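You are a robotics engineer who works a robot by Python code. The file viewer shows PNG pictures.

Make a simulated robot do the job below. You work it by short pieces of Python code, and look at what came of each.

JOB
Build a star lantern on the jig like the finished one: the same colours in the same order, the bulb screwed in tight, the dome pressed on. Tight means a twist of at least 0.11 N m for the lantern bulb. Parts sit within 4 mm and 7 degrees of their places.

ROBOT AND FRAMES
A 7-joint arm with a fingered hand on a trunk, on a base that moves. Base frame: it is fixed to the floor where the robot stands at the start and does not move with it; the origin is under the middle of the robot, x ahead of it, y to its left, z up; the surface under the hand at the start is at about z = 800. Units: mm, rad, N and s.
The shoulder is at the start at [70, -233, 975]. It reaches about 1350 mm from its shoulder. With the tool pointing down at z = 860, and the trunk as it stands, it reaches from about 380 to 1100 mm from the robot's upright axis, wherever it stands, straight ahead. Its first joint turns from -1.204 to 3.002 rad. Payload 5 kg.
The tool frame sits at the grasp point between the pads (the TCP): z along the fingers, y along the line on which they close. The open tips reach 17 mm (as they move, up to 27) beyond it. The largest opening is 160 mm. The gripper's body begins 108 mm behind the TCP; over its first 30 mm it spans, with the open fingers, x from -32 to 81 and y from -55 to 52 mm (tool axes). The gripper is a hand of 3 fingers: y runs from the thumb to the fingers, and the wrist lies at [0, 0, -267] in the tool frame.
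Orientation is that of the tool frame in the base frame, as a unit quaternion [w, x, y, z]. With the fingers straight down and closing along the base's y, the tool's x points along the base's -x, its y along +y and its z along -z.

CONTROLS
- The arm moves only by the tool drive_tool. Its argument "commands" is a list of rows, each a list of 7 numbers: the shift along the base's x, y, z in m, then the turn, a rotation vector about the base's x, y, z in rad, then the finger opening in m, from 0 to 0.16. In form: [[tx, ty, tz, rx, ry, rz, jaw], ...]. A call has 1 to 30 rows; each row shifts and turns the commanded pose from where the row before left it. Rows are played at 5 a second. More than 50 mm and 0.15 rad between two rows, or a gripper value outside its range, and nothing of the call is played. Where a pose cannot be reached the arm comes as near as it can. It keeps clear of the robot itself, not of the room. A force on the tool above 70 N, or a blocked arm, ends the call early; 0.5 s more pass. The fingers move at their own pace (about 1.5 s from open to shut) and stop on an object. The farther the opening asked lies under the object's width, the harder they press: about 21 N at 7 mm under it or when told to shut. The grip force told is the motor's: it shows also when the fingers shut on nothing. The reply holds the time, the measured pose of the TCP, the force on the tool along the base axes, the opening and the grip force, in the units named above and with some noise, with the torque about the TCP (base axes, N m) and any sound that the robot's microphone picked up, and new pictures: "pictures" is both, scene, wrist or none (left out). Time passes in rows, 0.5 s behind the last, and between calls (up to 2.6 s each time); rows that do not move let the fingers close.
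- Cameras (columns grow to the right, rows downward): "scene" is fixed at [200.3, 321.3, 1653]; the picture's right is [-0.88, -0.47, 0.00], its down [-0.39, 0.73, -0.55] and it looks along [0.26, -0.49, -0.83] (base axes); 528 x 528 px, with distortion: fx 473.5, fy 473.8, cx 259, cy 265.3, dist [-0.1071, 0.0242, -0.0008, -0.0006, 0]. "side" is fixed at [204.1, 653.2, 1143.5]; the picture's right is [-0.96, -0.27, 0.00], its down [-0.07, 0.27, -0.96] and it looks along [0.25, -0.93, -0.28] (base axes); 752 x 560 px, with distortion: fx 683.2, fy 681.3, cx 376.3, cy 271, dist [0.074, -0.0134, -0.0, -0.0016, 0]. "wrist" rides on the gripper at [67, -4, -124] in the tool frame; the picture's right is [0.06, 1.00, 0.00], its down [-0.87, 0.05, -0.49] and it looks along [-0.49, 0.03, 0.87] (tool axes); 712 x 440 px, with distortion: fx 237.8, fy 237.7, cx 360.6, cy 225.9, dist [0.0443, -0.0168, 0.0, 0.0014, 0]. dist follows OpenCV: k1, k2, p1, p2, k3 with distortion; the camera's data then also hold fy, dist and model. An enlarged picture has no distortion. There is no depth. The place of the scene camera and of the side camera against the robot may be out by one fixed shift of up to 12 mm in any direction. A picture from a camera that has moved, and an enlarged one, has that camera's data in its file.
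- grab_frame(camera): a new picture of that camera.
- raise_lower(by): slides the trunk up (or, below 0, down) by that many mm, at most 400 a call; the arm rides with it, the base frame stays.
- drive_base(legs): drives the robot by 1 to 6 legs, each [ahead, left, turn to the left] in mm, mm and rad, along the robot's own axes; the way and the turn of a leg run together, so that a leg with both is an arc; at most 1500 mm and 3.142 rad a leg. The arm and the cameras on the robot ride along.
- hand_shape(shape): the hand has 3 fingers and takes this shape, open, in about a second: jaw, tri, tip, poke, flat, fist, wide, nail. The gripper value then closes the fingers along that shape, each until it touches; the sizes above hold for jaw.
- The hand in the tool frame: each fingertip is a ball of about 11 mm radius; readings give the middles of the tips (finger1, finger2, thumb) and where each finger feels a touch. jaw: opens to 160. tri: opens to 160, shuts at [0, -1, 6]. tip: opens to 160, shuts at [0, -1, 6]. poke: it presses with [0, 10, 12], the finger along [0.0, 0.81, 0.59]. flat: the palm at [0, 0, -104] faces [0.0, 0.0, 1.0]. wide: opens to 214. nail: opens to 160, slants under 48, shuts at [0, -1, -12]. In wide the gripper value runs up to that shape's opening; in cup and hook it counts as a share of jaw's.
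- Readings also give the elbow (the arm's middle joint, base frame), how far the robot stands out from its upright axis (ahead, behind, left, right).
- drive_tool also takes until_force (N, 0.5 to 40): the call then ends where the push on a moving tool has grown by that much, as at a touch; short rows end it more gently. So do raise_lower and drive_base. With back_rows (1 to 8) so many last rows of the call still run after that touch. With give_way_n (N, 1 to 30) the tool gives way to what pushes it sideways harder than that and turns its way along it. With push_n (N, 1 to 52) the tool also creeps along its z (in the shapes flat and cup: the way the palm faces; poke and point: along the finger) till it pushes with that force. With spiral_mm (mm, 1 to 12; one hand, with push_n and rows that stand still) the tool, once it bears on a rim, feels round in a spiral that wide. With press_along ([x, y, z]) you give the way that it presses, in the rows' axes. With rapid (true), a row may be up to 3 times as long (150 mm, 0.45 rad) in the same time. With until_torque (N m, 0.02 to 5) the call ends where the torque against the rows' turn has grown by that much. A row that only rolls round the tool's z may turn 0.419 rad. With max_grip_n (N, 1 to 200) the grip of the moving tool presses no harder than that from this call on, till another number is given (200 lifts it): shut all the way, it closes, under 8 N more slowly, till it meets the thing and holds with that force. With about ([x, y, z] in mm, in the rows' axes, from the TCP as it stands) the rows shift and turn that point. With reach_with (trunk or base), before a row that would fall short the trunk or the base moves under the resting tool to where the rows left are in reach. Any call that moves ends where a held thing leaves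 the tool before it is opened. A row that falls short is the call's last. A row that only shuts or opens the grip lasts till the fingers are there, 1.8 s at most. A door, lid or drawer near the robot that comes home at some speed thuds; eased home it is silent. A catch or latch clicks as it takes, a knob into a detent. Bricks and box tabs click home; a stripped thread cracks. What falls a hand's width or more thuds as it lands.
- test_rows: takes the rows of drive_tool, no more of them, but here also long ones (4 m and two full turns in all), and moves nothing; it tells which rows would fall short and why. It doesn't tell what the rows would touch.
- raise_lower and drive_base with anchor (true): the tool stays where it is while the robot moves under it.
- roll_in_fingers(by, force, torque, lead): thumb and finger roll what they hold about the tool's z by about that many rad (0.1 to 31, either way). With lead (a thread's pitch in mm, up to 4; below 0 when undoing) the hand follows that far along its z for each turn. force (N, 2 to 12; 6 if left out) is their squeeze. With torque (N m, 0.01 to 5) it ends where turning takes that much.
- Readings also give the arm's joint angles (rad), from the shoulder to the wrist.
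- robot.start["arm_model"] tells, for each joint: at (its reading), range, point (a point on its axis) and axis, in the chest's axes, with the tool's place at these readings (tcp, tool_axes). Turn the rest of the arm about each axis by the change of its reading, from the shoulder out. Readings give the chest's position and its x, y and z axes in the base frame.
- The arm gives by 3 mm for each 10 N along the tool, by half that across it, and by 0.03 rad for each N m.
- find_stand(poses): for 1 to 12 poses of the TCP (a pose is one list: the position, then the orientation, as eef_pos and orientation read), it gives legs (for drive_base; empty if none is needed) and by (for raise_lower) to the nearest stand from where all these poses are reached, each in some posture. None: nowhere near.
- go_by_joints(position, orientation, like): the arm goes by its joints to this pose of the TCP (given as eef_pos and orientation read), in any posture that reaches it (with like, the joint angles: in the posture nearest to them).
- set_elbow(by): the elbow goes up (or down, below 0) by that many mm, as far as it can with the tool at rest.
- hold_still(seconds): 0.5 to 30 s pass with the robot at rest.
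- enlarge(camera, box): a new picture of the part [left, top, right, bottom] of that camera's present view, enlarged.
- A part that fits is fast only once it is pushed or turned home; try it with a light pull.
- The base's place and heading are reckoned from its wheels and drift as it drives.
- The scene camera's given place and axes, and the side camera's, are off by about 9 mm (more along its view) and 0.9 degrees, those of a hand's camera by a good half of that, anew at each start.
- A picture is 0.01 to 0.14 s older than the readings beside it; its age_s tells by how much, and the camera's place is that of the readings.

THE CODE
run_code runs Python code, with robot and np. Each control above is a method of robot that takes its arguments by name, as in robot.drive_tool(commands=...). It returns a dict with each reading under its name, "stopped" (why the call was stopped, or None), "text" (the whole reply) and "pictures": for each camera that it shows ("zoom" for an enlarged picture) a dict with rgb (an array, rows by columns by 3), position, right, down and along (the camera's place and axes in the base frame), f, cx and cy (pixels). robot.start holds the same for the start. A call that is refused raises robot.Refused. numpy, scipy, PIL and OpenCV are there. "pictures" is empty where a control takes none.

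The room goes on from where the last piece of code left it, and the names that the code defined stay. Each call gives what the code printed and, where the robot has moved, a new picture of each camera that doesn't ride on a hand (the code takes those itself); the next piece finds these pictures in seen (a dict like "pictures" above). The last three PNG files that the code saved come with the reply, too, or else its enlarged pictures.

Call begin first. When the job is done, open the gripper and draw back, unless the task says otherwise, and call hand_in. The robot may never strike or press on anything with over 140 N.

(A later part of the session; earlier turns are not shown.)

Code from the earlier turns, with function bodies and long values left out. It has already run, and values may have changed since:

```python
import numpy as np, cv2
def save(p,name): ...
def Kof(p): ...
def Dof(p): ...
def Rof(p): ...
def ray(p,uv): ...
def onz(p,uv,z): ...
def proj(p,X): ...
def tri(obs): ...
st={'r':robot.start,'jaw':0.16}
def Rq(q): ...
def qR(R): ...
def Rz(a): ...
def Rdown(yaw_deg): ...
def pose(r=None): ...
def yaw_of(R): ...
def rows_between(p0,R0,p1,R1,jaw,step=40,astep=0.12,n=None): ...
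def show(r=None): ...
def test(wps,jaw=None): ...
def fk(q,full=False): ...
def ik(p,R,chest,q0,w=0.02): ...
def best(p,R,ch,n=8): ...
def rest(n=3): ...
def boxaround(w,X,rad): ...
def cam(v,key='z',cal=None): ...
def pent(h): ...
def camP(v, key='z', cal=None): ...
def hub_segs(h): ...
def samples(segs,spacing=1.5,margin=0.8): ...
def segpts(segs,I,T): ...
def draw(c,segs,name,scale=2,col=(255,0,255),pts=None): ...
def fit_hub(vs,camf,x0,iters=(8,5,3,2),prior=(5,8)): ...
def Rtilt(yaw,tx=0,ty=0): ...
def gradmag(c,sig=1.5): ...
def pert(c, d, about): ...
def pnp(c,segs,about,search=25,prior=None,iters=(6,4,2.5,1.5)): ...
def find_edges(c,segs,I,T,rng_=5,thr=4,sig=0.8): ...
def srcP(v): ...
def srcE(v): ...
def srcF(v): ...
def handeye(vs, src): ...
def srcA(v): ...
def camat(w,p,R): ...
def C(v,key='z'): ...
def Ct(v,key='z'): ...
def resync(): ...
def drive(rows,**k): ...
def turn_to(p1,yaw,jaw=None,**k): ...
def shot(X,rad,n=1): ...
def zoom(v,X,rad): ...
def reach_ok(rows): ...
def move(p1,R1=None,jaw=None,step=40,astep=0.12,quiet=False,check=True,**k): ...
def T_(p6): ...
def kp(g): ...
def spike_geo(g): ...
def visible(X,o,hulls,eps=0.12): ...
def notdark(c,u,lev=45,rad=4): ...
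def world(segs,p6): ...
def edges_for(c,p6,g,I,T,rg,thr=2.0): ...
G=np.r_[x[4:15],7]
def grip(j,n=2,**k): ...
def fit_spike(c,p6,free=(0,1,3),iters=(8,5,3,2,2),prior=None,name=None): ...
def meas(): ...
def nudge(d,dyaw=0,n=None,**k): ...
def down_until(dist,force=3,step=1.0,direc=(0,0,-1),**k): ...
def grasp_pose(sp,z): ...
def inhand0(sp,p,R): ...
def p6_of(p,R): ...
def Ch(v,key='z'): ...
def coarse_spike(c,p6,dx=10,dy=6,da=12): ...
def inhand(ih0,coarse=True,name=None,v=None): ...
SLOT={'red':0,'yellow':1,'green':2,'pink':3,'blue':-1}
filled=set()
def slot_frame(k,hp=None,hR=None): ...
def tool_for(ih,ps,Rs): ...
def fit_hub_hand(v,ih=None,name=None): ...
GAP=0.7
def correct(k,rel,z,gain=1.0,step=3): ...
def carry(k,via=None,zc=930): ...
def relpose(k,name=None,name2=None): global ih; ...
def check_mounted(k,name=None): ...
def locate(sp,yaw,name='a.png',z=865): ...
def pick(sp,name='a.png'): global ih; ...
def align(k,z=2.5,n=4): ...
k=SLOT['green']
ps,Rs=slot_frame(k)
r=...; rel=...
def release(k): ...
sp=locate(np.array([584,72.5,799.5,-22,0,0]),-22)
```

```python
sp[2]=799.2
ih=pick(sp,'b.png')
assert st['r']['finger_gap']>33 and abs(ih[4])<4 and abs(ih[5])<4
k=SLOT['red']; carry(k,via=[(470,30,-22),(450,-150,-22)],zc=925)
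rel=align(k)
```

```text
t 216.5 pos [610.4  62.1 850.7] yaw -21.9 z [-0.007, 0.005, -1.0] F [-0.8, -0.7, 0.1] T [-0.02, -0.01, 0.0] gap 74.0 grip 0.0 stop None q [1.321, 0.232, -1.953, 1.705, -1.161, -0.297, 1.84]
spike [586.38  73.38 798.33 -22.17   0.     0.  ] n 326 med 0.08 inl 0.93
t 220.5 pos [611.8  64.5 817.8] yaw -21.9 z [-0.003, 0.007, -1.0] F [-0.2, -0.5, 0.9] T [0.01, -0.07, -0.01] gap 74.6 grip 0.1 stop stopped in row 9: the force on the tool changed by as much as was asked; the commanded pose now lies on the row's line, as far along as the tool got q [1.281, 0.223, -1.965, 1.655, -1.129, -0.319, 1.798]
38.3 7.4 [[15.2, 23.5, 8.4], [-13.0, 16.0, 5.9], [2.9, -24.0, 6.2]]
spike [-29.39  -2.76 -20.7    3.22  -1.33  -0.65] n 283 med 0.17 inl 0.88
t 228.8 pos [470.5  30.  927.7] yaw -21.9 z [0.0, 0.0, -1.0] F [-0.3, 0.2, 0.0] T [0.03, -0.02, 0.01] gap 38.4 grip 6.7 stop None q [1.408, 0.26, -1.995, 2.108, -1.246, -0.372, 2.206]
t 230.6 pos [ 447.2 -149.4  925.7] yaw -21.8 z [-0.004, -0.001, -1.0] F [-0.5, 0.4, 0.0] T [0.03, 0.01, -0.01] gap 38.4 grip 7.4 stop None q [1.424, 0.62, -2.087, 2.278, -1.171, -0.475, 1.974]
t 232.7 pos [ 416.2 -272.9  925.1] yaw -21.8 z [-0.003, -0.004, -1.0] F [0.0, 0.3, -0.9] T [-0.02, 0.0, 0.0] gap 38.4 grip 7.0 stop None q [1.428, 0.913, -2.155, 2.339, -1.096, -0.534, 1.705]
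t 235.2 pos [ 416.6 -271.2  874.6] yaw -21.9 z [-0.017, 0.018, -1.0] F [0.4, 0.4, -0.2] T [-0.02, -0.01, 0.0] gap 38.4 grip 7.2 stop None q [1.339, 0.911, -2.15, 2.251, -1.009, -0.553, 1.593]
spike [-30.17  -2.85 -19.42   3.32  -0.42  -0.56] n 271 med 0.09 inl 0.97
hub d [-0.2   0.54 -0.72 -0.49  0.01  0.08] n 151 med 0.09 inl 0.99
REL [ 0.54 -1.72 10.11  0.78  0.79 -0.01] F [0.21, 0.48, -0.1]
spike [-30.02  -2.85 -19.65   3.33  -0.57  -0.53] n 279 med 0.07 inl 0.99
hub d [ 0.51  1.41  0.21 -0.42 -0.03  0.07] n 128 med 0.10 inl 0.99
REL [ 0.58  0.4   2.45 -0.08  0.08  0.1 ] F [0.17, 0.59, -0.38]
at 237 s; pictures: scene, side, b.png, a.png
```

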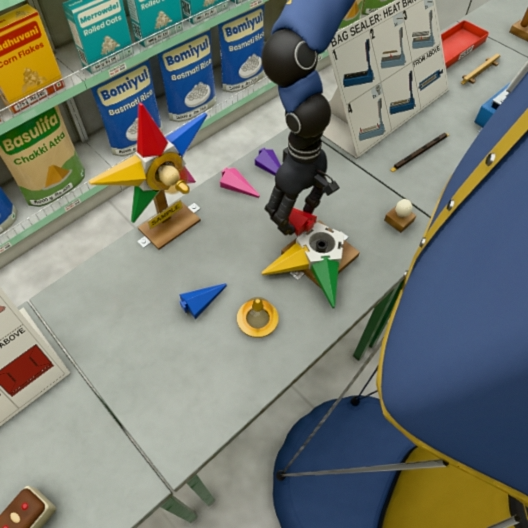

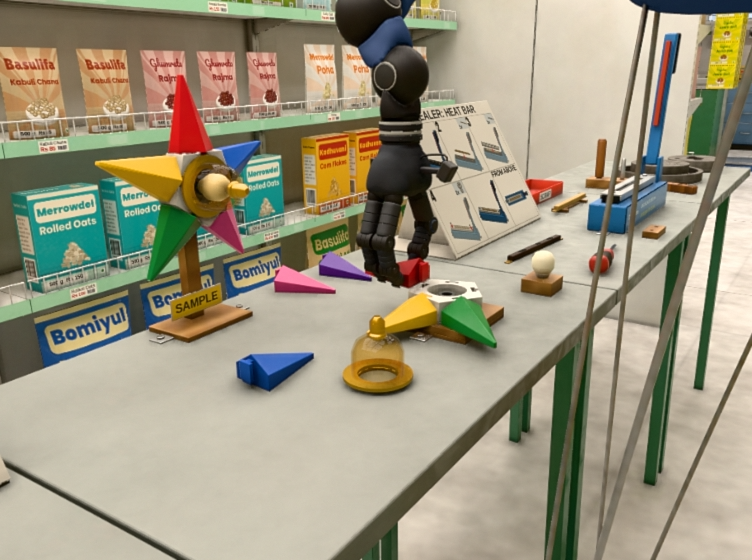

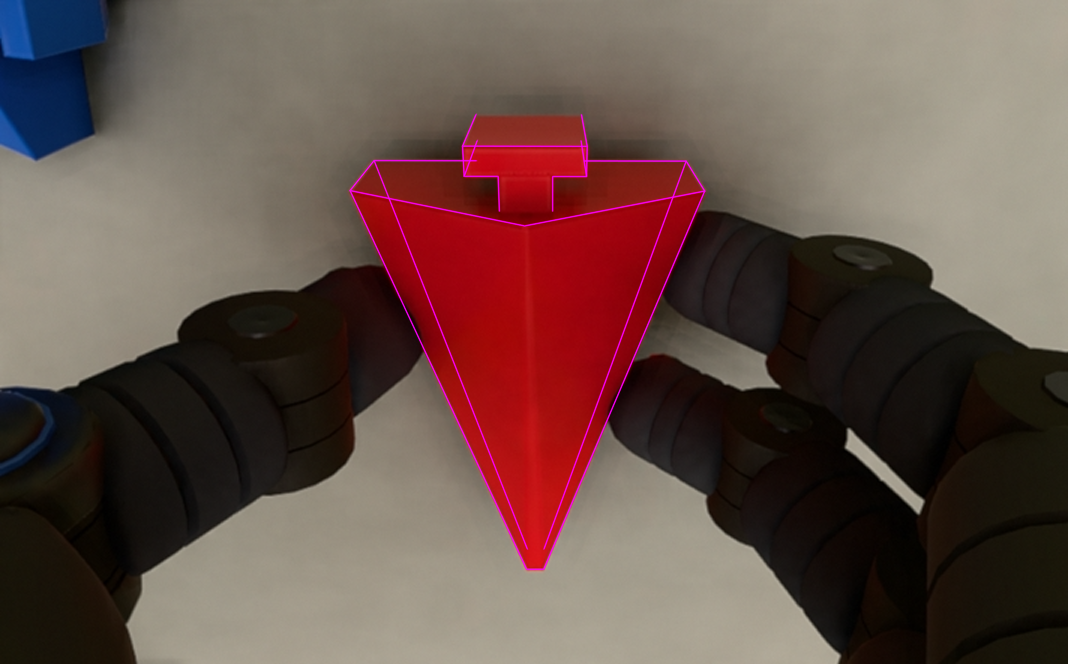

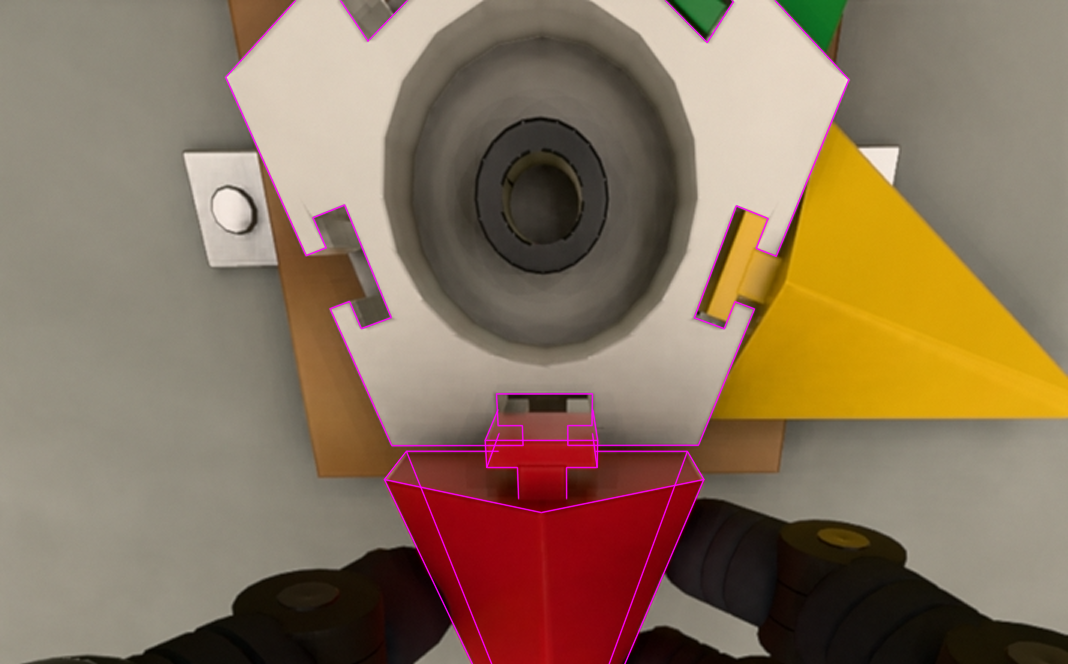

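```python
def insert(k):
    r=down_until(10,3,1.0)
    rel=relpose(k,'a.png')
    if not r['stopped'] and rel[2]<-5:
        r=down_until(28,5,1.0); rel=relpose(k,'a.png')
    return rel
rel=insert(k)
```

```text
t 239.7 pos [ 416.4 -270.4  858.4] yaw -22.6 z [-0.007, 0.016, -1.0] F [0.1, -0.6, -0.4] T [0.02, -0.02, 0.0] gap 38.4 grip 6.9 stop None q [1.319, 0.899, -2.166, 2.232, -0.976, -0.579, 1.592]
spike [-29.99  -2.86 -19.7    3.36  -0.57  -0.5 ] n 254 med 0.04 inl 0.93
hub d [-0.36 -0.3   0.31 -0.51 -0.03  0.07] n 114 med 0.10 inl 1.00
REL [-0.24  0.18 -7.26 -0.04  0.11  0.13] F [-0.1, -0.17, -0.41]
t 246.5 pos [ 417.6 -270.2  834. ] yaw -22.6 z [-0.007, 0.016, -1.0] F [0.1, 0.0, 2.0] T [0.05, 0.01, -0.01] gap 38.0 grip 10.1 stop stopped in row 28: the force on the tool changed by as much as was asked; the commanded pose now lies on the row's line, as far along as the tool got q [1.283, 0.888, -2.171, 2.187, -0.929, -0.592, 1.546]
spike [-32.51  -2.83 -16.66   3.4    1.25   0.58] n 132 med 0.09 inl 0.94
hub d [ 0.28  0.34  0.37 -0.27 -0.13 -0.05] n 114 med 0.08 inl 0.99
REL [ -2.17   0.26 -29.09  -0.18   2.07   1.3 ] F [0.68, 0.38, 2.14]
at 247 s; pictures: scene, side, a.png
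```

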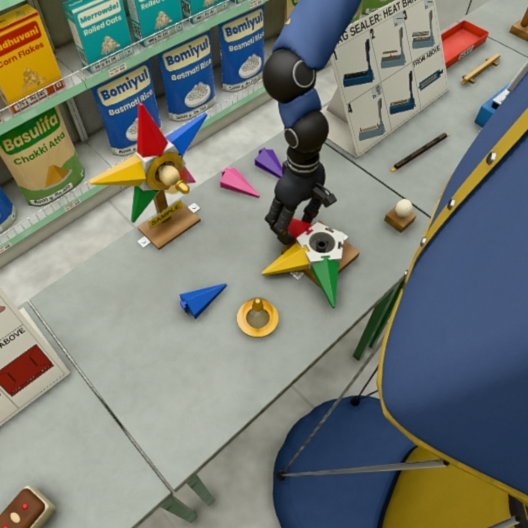

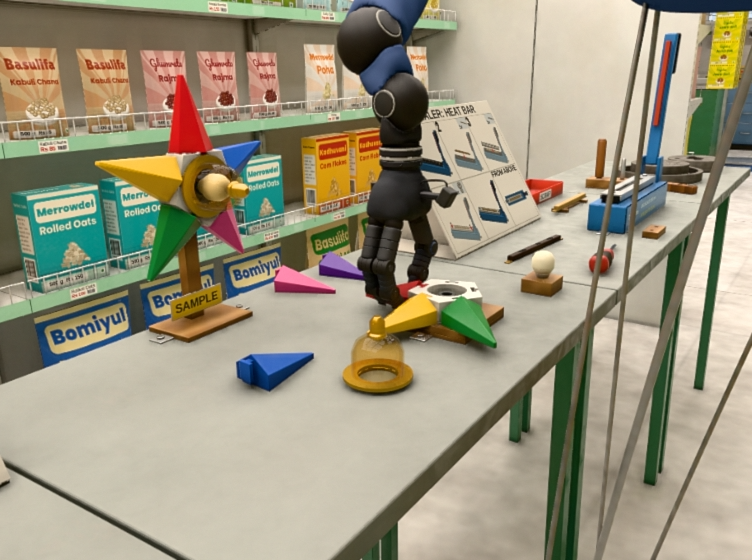

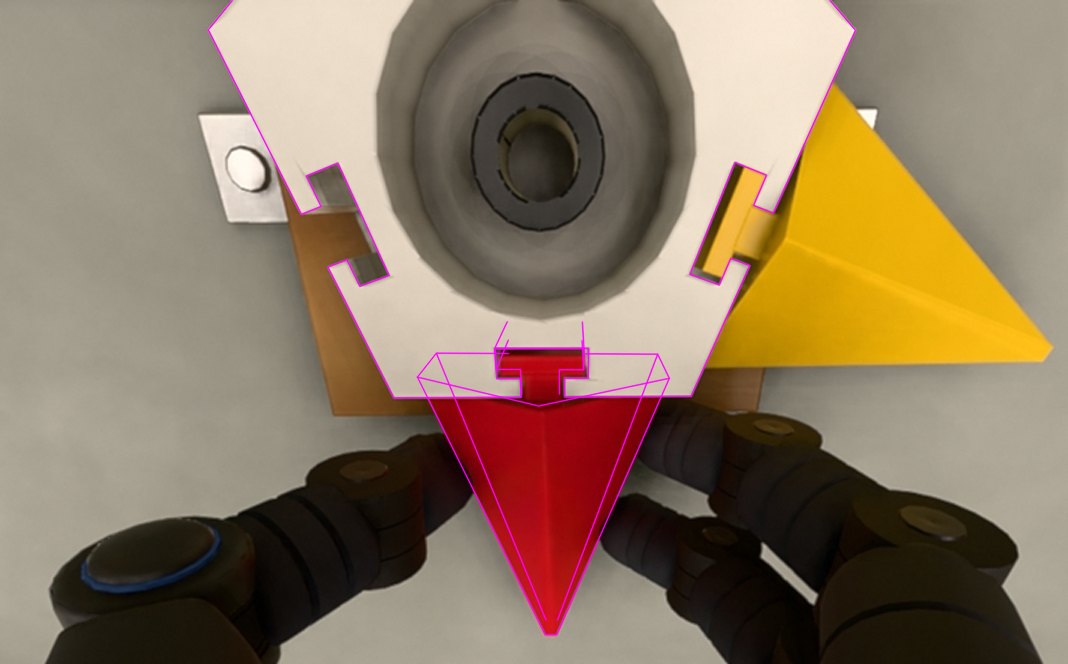

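```python
release(k)
move([*st['cp'][:2],925],Rdown(-22),step=20)
turn_to([440,-120,925],100); turn_to([460,-20,925],246.7)
sp=locate(np.array([523,4,799.3,246.7,0,0]),246.7)
```

```text
t 249.7 pos [ 417.8 -269.7  834.5] yaw -22.7 z [-0.009, 0.018, -1.0] F [0.2, 0.7, 1.3] T [0.08, 0.03, 0.01] gap 56.3 grip 0.1 stop None q [1.283, 0.888, -2.171, 2.187, -0.927, -0.59, 1.545]
t 253.0 pos [ 417.7 -269.8  877.7] yaw -22.6 z [-0.009, 0.016, -1.0] F [0.2, 0.5, 0.1] T [0.0, 0.03, -0.03] gap 55.3 grip 0.0 stop None q [1.34, 0.909, -2.147, 2.262, -1.014, -0.567, 1.621]
hub d [-0.27  0.78  0.25 -0.33 -0.02 -0.06] n 125 med 0.05 inl 1.00
spike [-30.26  -4.19 -62.86   3.45   2.29  -0.16] n 205 med 0.05 inl 0.92
mounted [ -0.38   0.12 -30.86  -0.03   3.07   0.59]
t 254.5 pos [ 417.  -269.7  924.9] yaw -22.3 z [0.005, 0.003, -1.0] F [0.1, 0.4, -0.4] T [-0.03, -0.02, 0.03] gap 55.3 grip 0.0 stop None q [1.422, 0.916, -2.143, 2.344, -1.098, -0.541, 1.712]
t 258.6 pos [ 439.  -119.6  923.8] yaw 100.0 z [-0.003, 0.003, -1.0] F [-0.3, -0.1, 0.0] T [-0.04, 0.01, -0.01] gap 55.3 grip 0.1 stop None q [1.463, 0.522, -2.162, 2.274, -1.107, -0.48, -0.079]
t 263.3 pos [459.9 -18.8 926.1] yaw -113.4 z [-0.004, -0.005, -1.0] F [0.6, 0.4, 0.2] T [-0.02, 0.01, 0.0] gap 55.3 grip 0.0 stop None q [1.573, 0.241, -2.239, 2.176, -1.002, -0.358, -2.475]
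t 264.2 pos [513.  -20.8 920.4] yaw -113.4 z [-0.005, -0.003, -1.0] F [-0.6, -0.3, 0.2] T [0.01, -0.05, 0.0] gap 73.9 grip 0.0 stop None q [1.578, 0.267, -2.238, 2.075, -0.972, -0.295, -2.588]
t 265.3 pos [512.3 -20.1 863.5] yaw -113.4 z [-0.005, -0.003, -1.0] F [0.7, -0.5, -0.7] T [-0.02, 0.02, -0.03] gap 73.9 grip 0.2 stop None q [1.497, 0.255, -2.269, 1.995, -0.93, -0.339, -2.649]
spike [527.38   1.05 799.06 244.55   0.     0.  ] n 336 med 0.09 inl 0.94
at 266 s; pictures: scene, side, b.png, a.png
```

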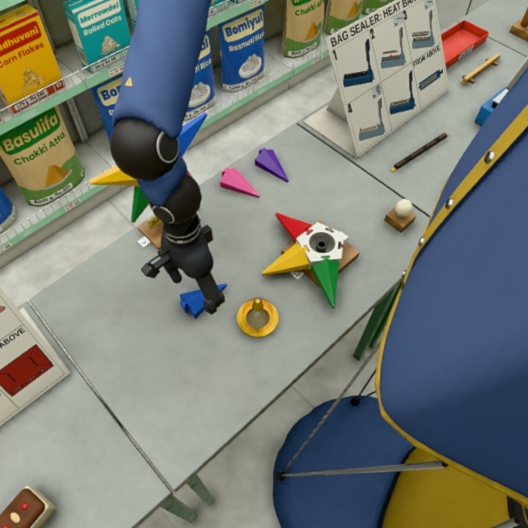

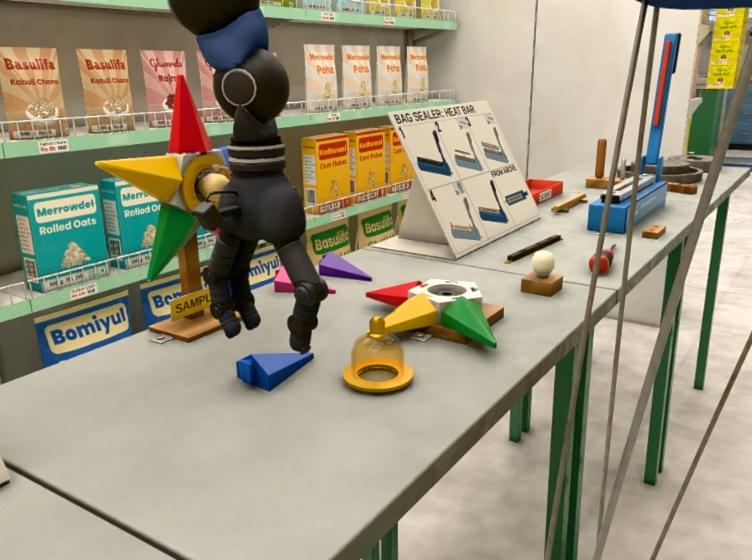

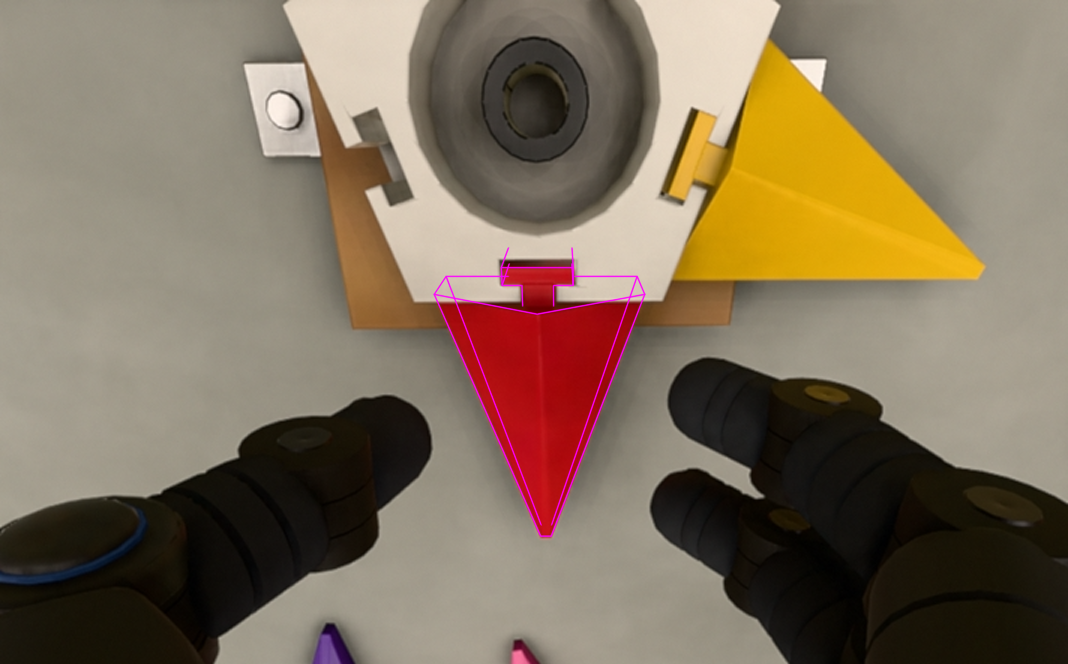

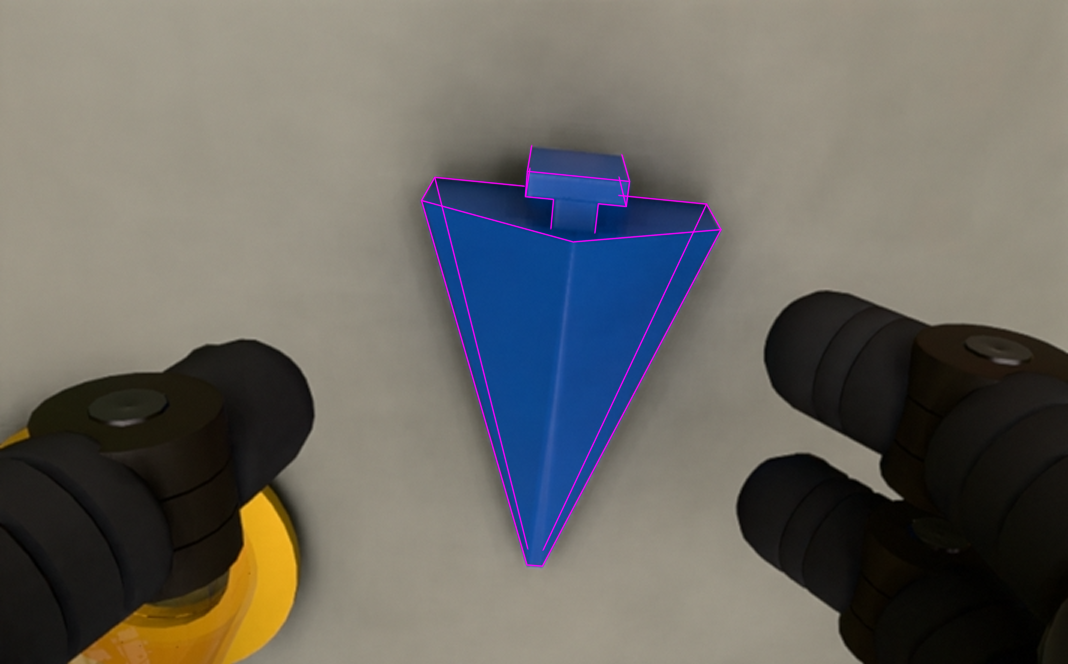

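```python
ih=pick(sp,'b.png')
assert st['r']['finger_gap']>33 and abs(ih[4])<4 and abs(ih[5])<4
k=SLOT['blue']; carry(k,via=[(450,-10,240),(430,-130,120),(420,-230,0),(390,-310,-70)],zc=925)
rel=align(k)
```

```text
t 266.6 pos [516.5 -23.9 848.1] yaw -115.7 z [-0.008, -0.003, -1.0] F [-0.6, 0.7, -0.2] T [0.01, 0.01, 0.02] gap 73.9 grip 0.1 stop None q [1.471, 0.262, -2.272, 1.965, -0.916, -0.346, -2.646]
spike [528.99   0.28 799.46 244.4    0.     0.  ] n 333 med 0.12 inl 0.90
t 270.1 pos [516.3 -23.2 819.4] yaw -115.6 z [-0.006, -0.002, -1.0] F [0.4, -0.3, 0.8] T [-0.02, -0.03, 0.01] gap 74.3 grip 0.0 stop stopped in row 8: the force on the tool changed by as much as was asked; the commanded pose now lies on the row's line, as far along as the tool got q [1.449, 0.25, -2.295, 1.932, -0.887, -0.356, -2.667]
38.8 9.7 [[17.2, 23.9, 6.2], [-12.9, 16.1, 5.8], [2.6, -24.5, 4.8]]
spike [-27.49  -2.14 -20.75   1.82  -0.64  -0.36] n 277 med 0.16 inl 0.93
t 278.0 pos [448.9  -8.1 925.6] yaw -120.4 z [0.005, -0.001, -1.0] F [0.3, 0.0, 0.3] T [-0.02, -0.01, 0.03] gap 39.0 grip 10.6 stop None q [1.576, 0.218, -2.22, 2.204, -1.025, -0.368, -2.302]
t 281.5 pos [ 430.3 -131.   925.8] yaw 120.0 z [-0.003, -0.001, -1.0] F [1.1, 0.0, -0.1] T [0.03, 0.0, 0.02] gap 39.0 grip 10.2 stop None q [1.492, 0.522, -2.199, 2.3, -1.087, -0.482, -0.414]
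t 285.4 pos [ 420.8 -228.9  926.1] yaw -0.3 z [0.0, 0.002, -1.0] F [-0.1, -0.3, 0.5] T [0.0, 0.03, 0.02] gap 39.0 grip 9.9 stop None q [1.447, 0.799, -2.161, 2.346, -1.11, -0.527, 1.45]
t 287.9 pos [ 393.9 -307.8  925.2] yaw -70.0 z [0.004, 0.002, -1.0] F [0.4, -0.7, -0.6] T [-0.02, 0.01, 0.0] gap 38.7 grip 9.8 stop None q [1.435, 1.025, -2.173, 2.384, -1.08, -0.562, 2.463]
t 288.8 pos [ 346.8 -317.7  924.9] yaw -92.9 z [0.003, 0.003, -1.0] F [-0.1, -0.3, -0.4] T [-0.02, -0.01, 0.01] gap 38.6 grip 10.0 stop None q [1.342, 1.087, -2.128, 2.442, -1.107, -0.641, 2.85]
t 290.4 pos [ 346.5 -318.9  874.8] yaw -92.8 z [0.009, 0.008, -1.0] F [-0.1, 0.2, -0.1] T [-0.02, 0.01, 0.01] gap 38.6 grip 9.6 stop None q [1.241, 1.082, -2.126, 2.356, -0.993, -0.693, 2.726]
spike [-28.5   -2.33 -19.74   1.97  -0.3   -0.26] n 263 med 0.10 inl 0.93
hub d [-0.72  0.42  0.44 -0.4   0.08 -0.03] n 141 med 0.07 inl 0.99
REL [0.04 0.38 8.66 0.39 0.21 0.38] F [0.11, -0.77, -0.27]
spike [-28.3   -2.32 -20.04   1.97  -0.45  -0.23] n 240 med 0.09 inl 0.91
hub d [-2.29  0.16  0.75 -0.36  0.09 -0.09] n 115 med 0.10 inl 0.97
REL [-0.04 -0.53  1.77 -0.11  0.07 -0.  ] F [0.09, 0.01, -0.19]
spike [-28.48  -2.31 -19.71   1.95  -0.32  -0.22] n 262 med 0.08 inl 0.95
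hub d [-1.66  0.42 -0.54 -0.3   0.1  -0.11] n 127 med 0.08 inl 0.98
REL [ 0.59  0.    2.4  -0.14  0.22  0.01] F [0.02, 0.03, 0.09]
at 294 s; pictures: scene, side, b.png, a.png
```

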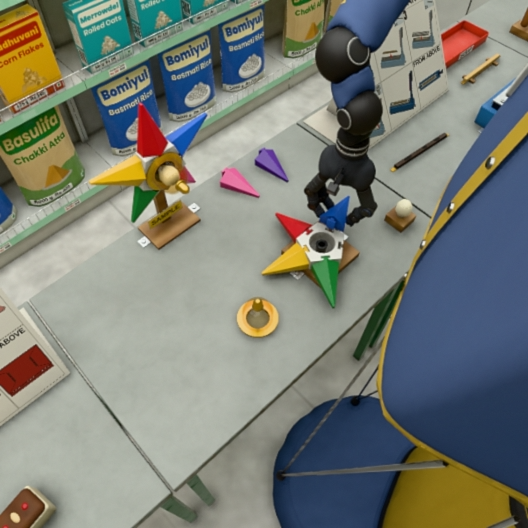

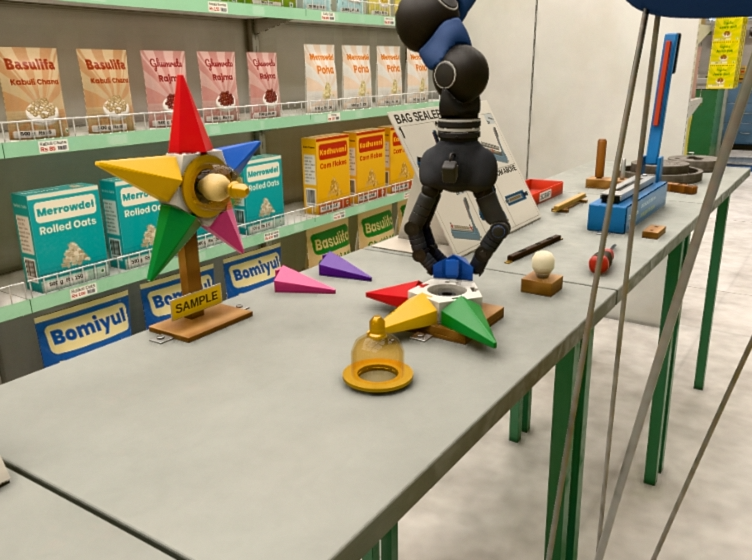

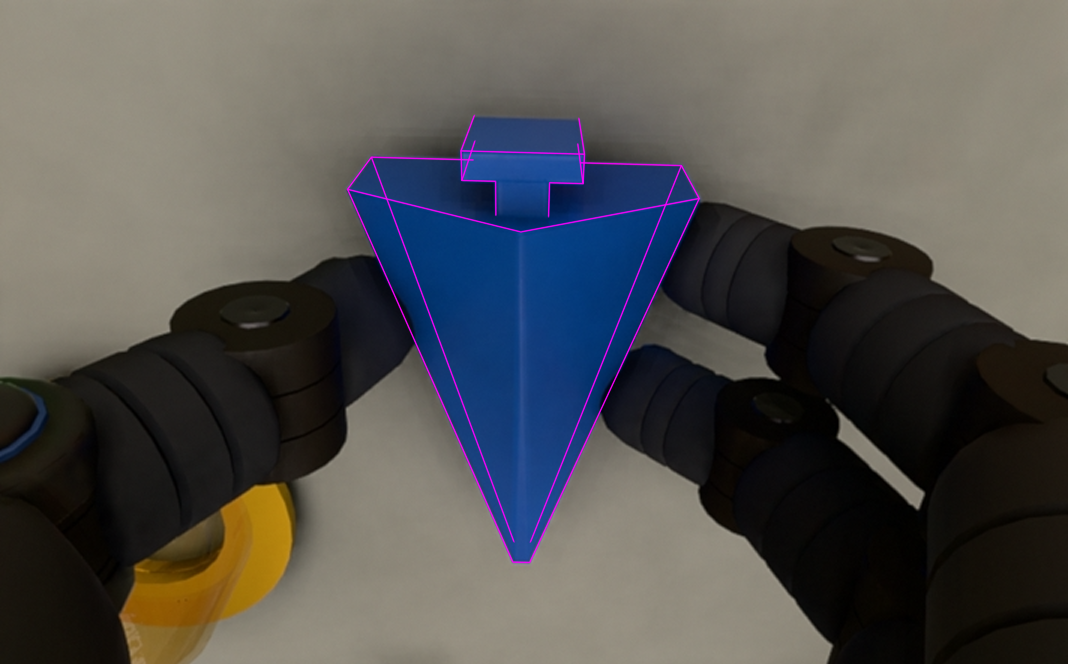

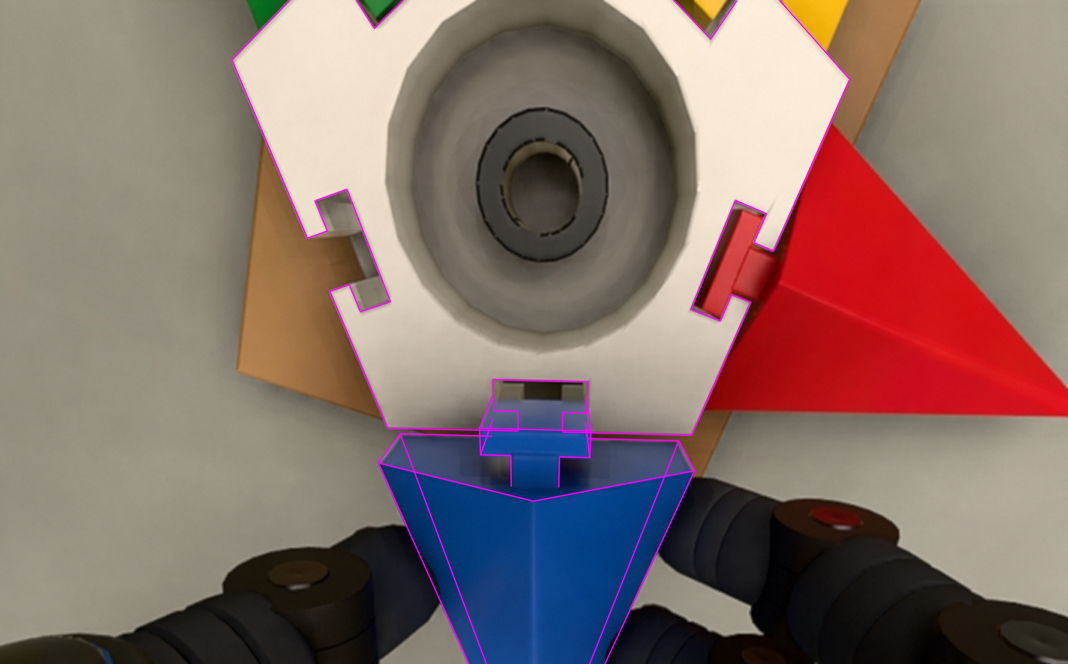

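```python
rel=insert(k); print(meas()[0])
```

```text
t 296.2 pos [ 345.9 -318.3  859.2] yaw -93.2 z [0.002, 0.007, -1.0] F [-0.4, -0.5, 0.3] T [-0.04, -0.01, 0.03] gap 38.6 grip 10.1 stop None q [1.222, 1.073, -2.138, 2.327, -0.955, -0.695, 2.7]
spike [-27.83  -2.32 -20.81   1.99  -0.82  -0.17] n 259 med 0.17 inl 0.91
hub d [-1.9   1.05 -0.11 -0.3   0.09 -0.16] n 139 med 0.09 inl 0.99
REL [ 1.57 -0.65 -7.49 -0.1  -0.24  0.03] F [-0.09, -0.2, 0.11]
t 302.9 pos [ 347.3 -318.8  834. ] yaw -93.2 z [0.002, 0.007, -1.0] F [-0.8, -1.1, 0.6] T [0.01, -0.01, 0.0] gap 38.7 grip 9.9 stop stopped in row 28: the force on the tool changed by as much as was asked; the commanded pose now lies on the row's line, as far along as the tool got q [1.176, 1.059, -2.131, 2.279, -0.906, -0.705, 2.651]
spike [-30.17  -2.57 -17.77   2.02   0.87   0.23] n 139 med 0.05 inl 0.94
hub d [-1.42  0.53  0.18 -0.3  -0.03 -0.22] n 125 med 0.07 inl 1.00
REL [ -1.69   0.83 -29.87  -0.06   1.53   0.39] F [-0.15, -0.55, 1.34]
[ 347.43 -318.86  834.68]
at 304 s; pictures: scene, side, a.png
```

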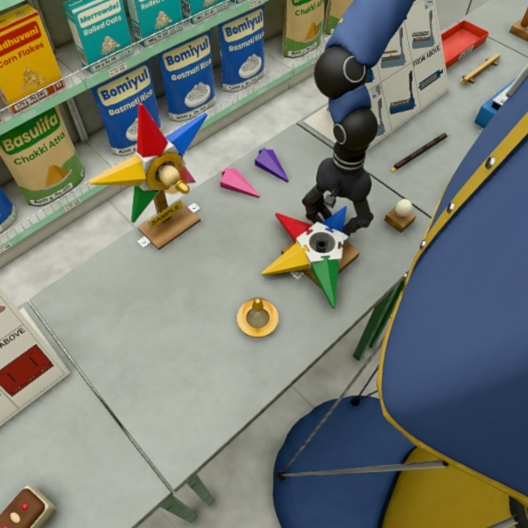

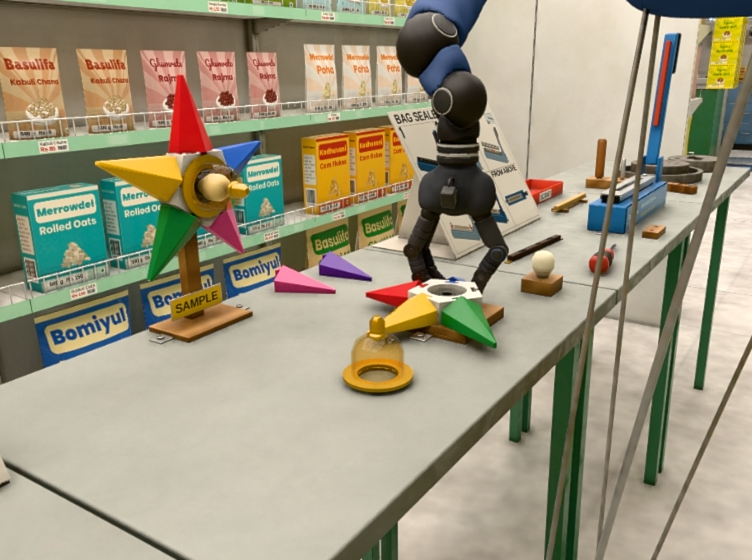

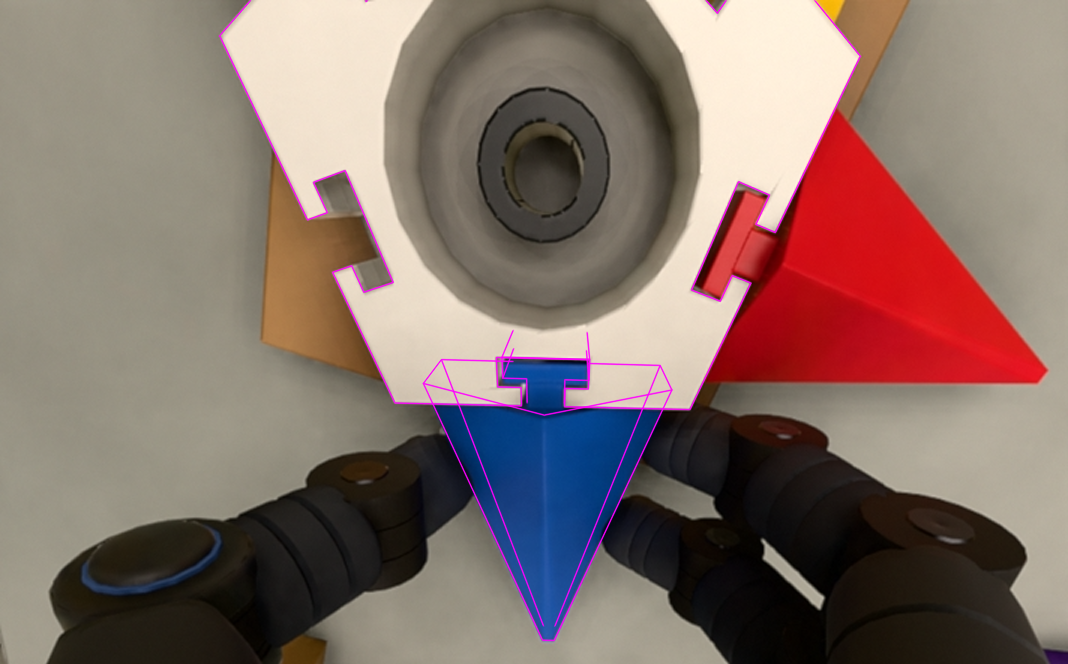

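```python
release(k)
move([*st['cp'][:2],915],Rdown(-88),step=20)
turn_to([450,-340,915],0,jaw=0.068)
turn_to([520,-345,880],0)
v=shot([585,-375,810],85); c=C(v)
spP=fit_spike(c,coarse_spike(c,[635,-342,799.5,172.3,0,0]),free=(0,1,3),iters=(5,3,2,2))
spV=fit_spike(c,coarse_spike(c,[590,-445,799.5,160,0,0],15,15,14),free=(0,1,3),iters=(5,3,2,2))
draw(c,np.concatenate([world(spike_geo(G)[0],spP),world(spike_geo(G)[0],spV)]),'a.png',scale=1.5)
pp,RP=T_(spP); pv,RV=T_(spV)
print('purple corners in pink frame',(np.array([[0,29,0],[0,-29,0],[95,0,0]])@RV.T+pv-pp)@RP)
print('sample blue tip in pink frame',(np.array([638.1,-285.9,1039.5])-pp)@RP,'sample pink tip',(np.array([653,-239,886])-pp)@RP)
```

```text
t 306.1 pos [ 347.  -317.8  835.6] yaw -93.2 z [0.002, 0.007, -1.0] F [0.1, 0.1, -0.9] T [0.02, 0.04, 0.0] gap 55.5 grip 0.1 stop None q [1.176, 1.059, -2.131, 2.281, -0.908, -0.707, 2.655]
t 309.4 pos [ 348.  -318.5  879.4] yaw -93.2 z [0.002, 0.007, -1.0] F [0.5, 0.8, -0.1] T [0.02, -0.04, 0.01] gap 55.8 grip 0.0 stop None q [1.236, 1.087, -2.107, 2.36, -1.012, -0.681, 2.742]
hub d [-0.7   0.67 -0.   -0.43  0.01 -0.13] n 126 med 0.06 inl 1.00
spike [-29.5   -4.18 -62.66   2.14   2.09  -2.62] n 179 med 0.05 inl 0.96
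mounted [ -1.37  -0.71 -29.42   0.18   2.67  -2.46]
t 310.8 pos [ 346.1 -318.4  916.7] yaw -88.1 z [-0.001, 0.004, -1.0] F [0.4, 0.3, -0.4] T [0.04, -0.05, -0.03] gap 55.8 grip 0.0 stop None q [1.306, 1.098, -2.107, 2.426, -1.094, -0.646, 2.737]
t 313.3 pos [ 449.5 -341.4  915. ] yaw 0.0 z [-0.008, 0.004, -1.0] F [-0.3, -0.5, 0.2] T [0.0, -0.01, -0.01] gap 66.9 grip 0.1 stop None q [1.421, 1.075, -2.1, 2.26, -1.077, -0.459, 1.087]
t 314.2 pos [ 518.7 -343.7  879.7] yaw 0.3 z [-0.004, -0.002, -1.0] F [-0.7, 0.3, 1.0] T [0.01, 0.01, 0.02] gap 66.9 grip 0.0 stop None q [1.391, 1.002, -2.075, 2.089, -1.028, -0.398, 0.997]
spike [ 634.36 -343.44  799.5   171.92    0.      0.  ] n 357 med 0.21 inl 0.97
spike [ 588.16 -445.11  799.5   155.83    0.      0.  ] n 103 med 0.09 inl 0.91
purple corners in pink frame [[ 39.49 135.02   0.  ]
 [ 23.41  79.29   0.  ]
 [122.73  80.82   0.  ]]
sample blue tip in pink frame [  4.38 -57.49 240.  ] sample pink tip [  -3.78 -106.02   86.5 ]
at 315 s; pictures: scene, side, b.png, a.png
```

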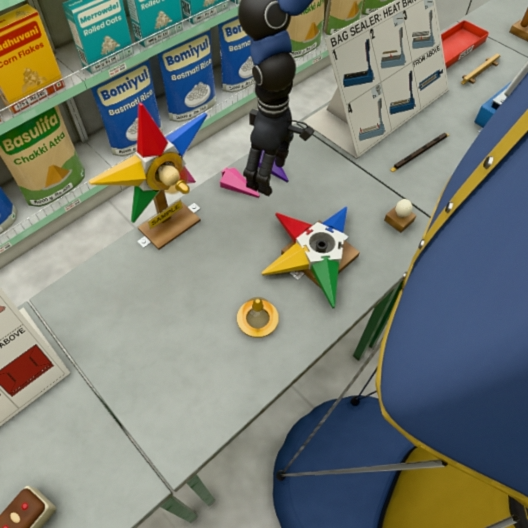

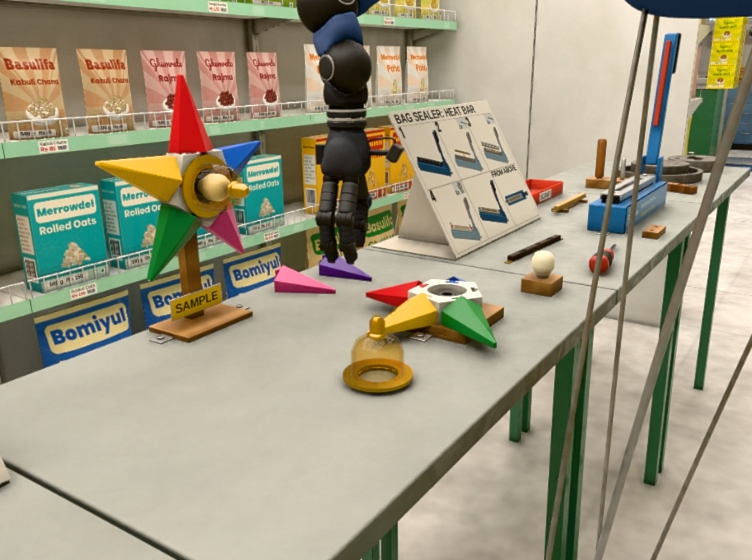

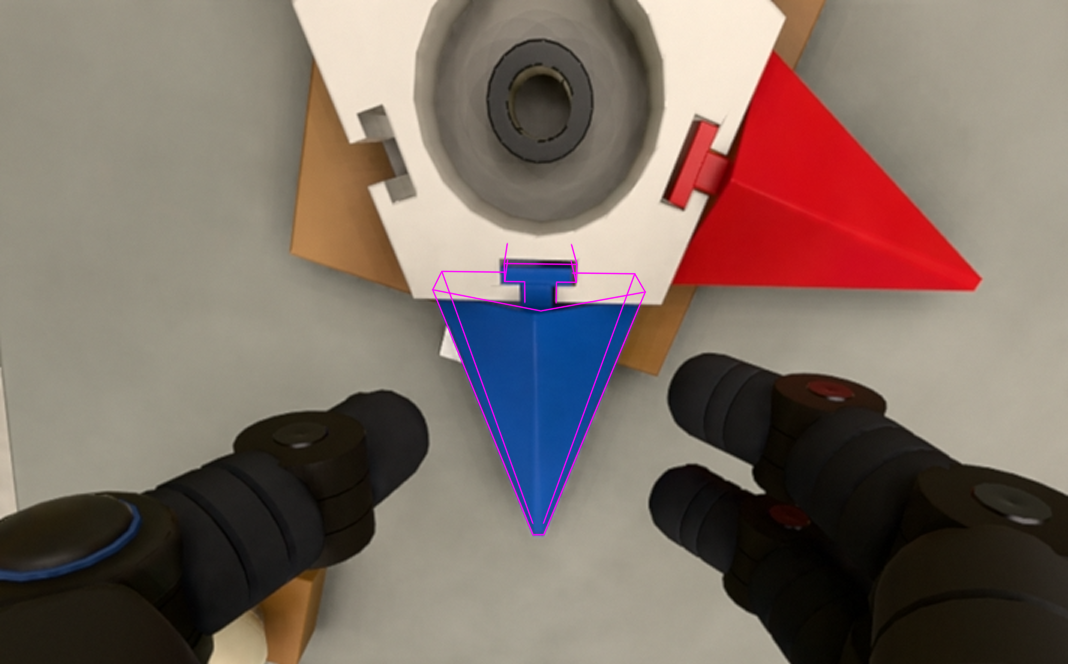

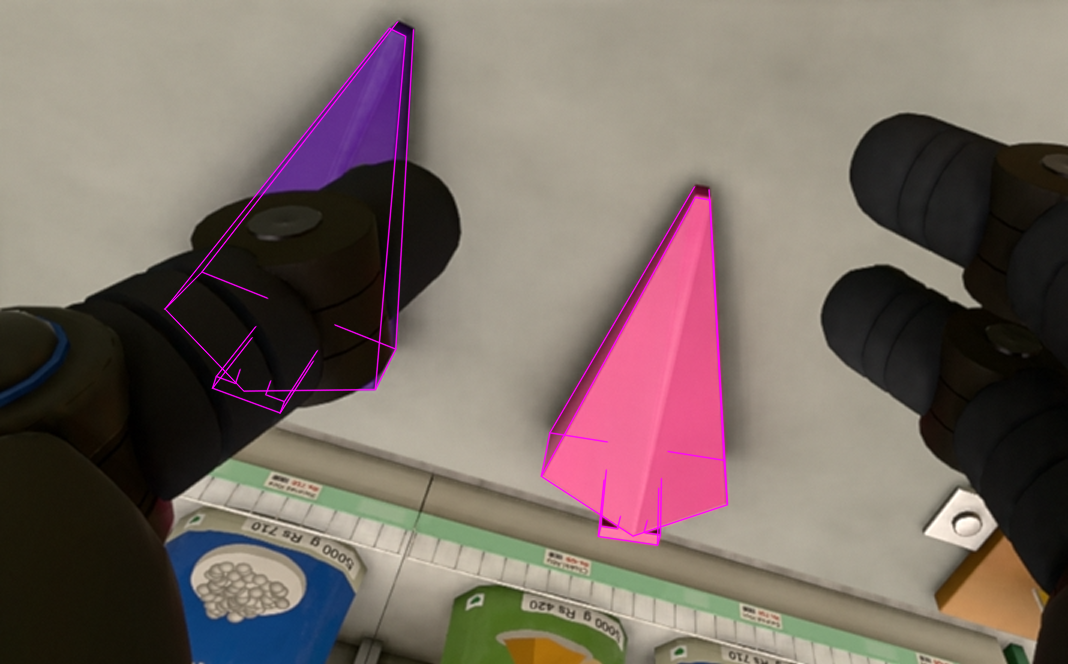

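```python
turn_to([505,-335,885],0)
turn_to([505,-325,885],171.9)
move(pp+RP@[100,0,70],step=15); move(pp+RP@[85,0,34],step=10)
v=shot(pp+RP@[50,0,10],70); print('hand in pink frame',(srcA(v)[0]-pp)@RP)
r=move(pp+RP@[55,0,32],step=3,until_force=3)
v=shot(pp+RP@[30,0,10],60); print('hand in pink frame',(srcA(v)[0]-pp)@RP); save(v['w'],'a.png')
save(robot.enlarge(camera='scene',box=[160,60,310,210])['pictures']['zoom'],'b.png')
save(robot.enlarge(camera='side',box=[170,80,440,310])['pictures']['zoom'],'c.png')
```

```text
t 315.3 pos [ 502.5 -334.2  884.9] yaw 0.2 z [0.0, 0.0, -1.0] F [0.6, 1.0, 0.4] T [-0.03, -0.02, 0.04] gap 66.9 grip 0.2 stop None q [1.386, 1.004, -2.073, 2.128, -1.038, -0.426, 1.03]
t 320.7 pos [ 502.8 -324.8  886.5] yaw 172.1 z [-0.002, 0.0, -1.0] F [0.4, -0.1, -0.5] T [0.02, 0.02, 0.01] gap 66.9 grip 0.0 stop None q [1.419, 0.967, -2.131, 2.126, -1.009, -0.421, -1.941]
t 321.7 pos [ 535.4 -328.9  869.6] yaw 171.9 z [-0.004, -0.002, -1.0] F [0.0, 0.3, -0.3] T [0.01, 0.0, 0.01] gap 66.9 grip 0.0 stop None q [1.405, 0.942, -2.117, 2.044, -0.99, -0.384, -1.984]
t 322.9 pos [ 549.8 -331.4  835. ] yaw 171.9 z [-0.004, -0.002, -1.0] F [-0.3, 0.4, -0.6] T [-0.01, -0.01, 0.03] gap 66.9 grip 0.0 stop None q [1.356, 0.915, -2.114, 1.963, -0.941, -0.382, -2.037]
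hand in pink frame [86.52 -0.12 35.3 ]
t 326.1 pos [ 579.5 -334.   831.9] yaw 171.9 z [-0.002, 0.0, -1.0] F [1.1, 0.8, -0.6] T [0.01, 0.0, 0.01] gap 66.9 grip 0.0 stop None q [1.358, 0.894, -2.098, 1.901, -0.942, -0.34, -2.066]
hand in pink frame [55.5   0.07 33.32]
at 327 s; pictures: scene, side, a.png, b.png, c.png
```

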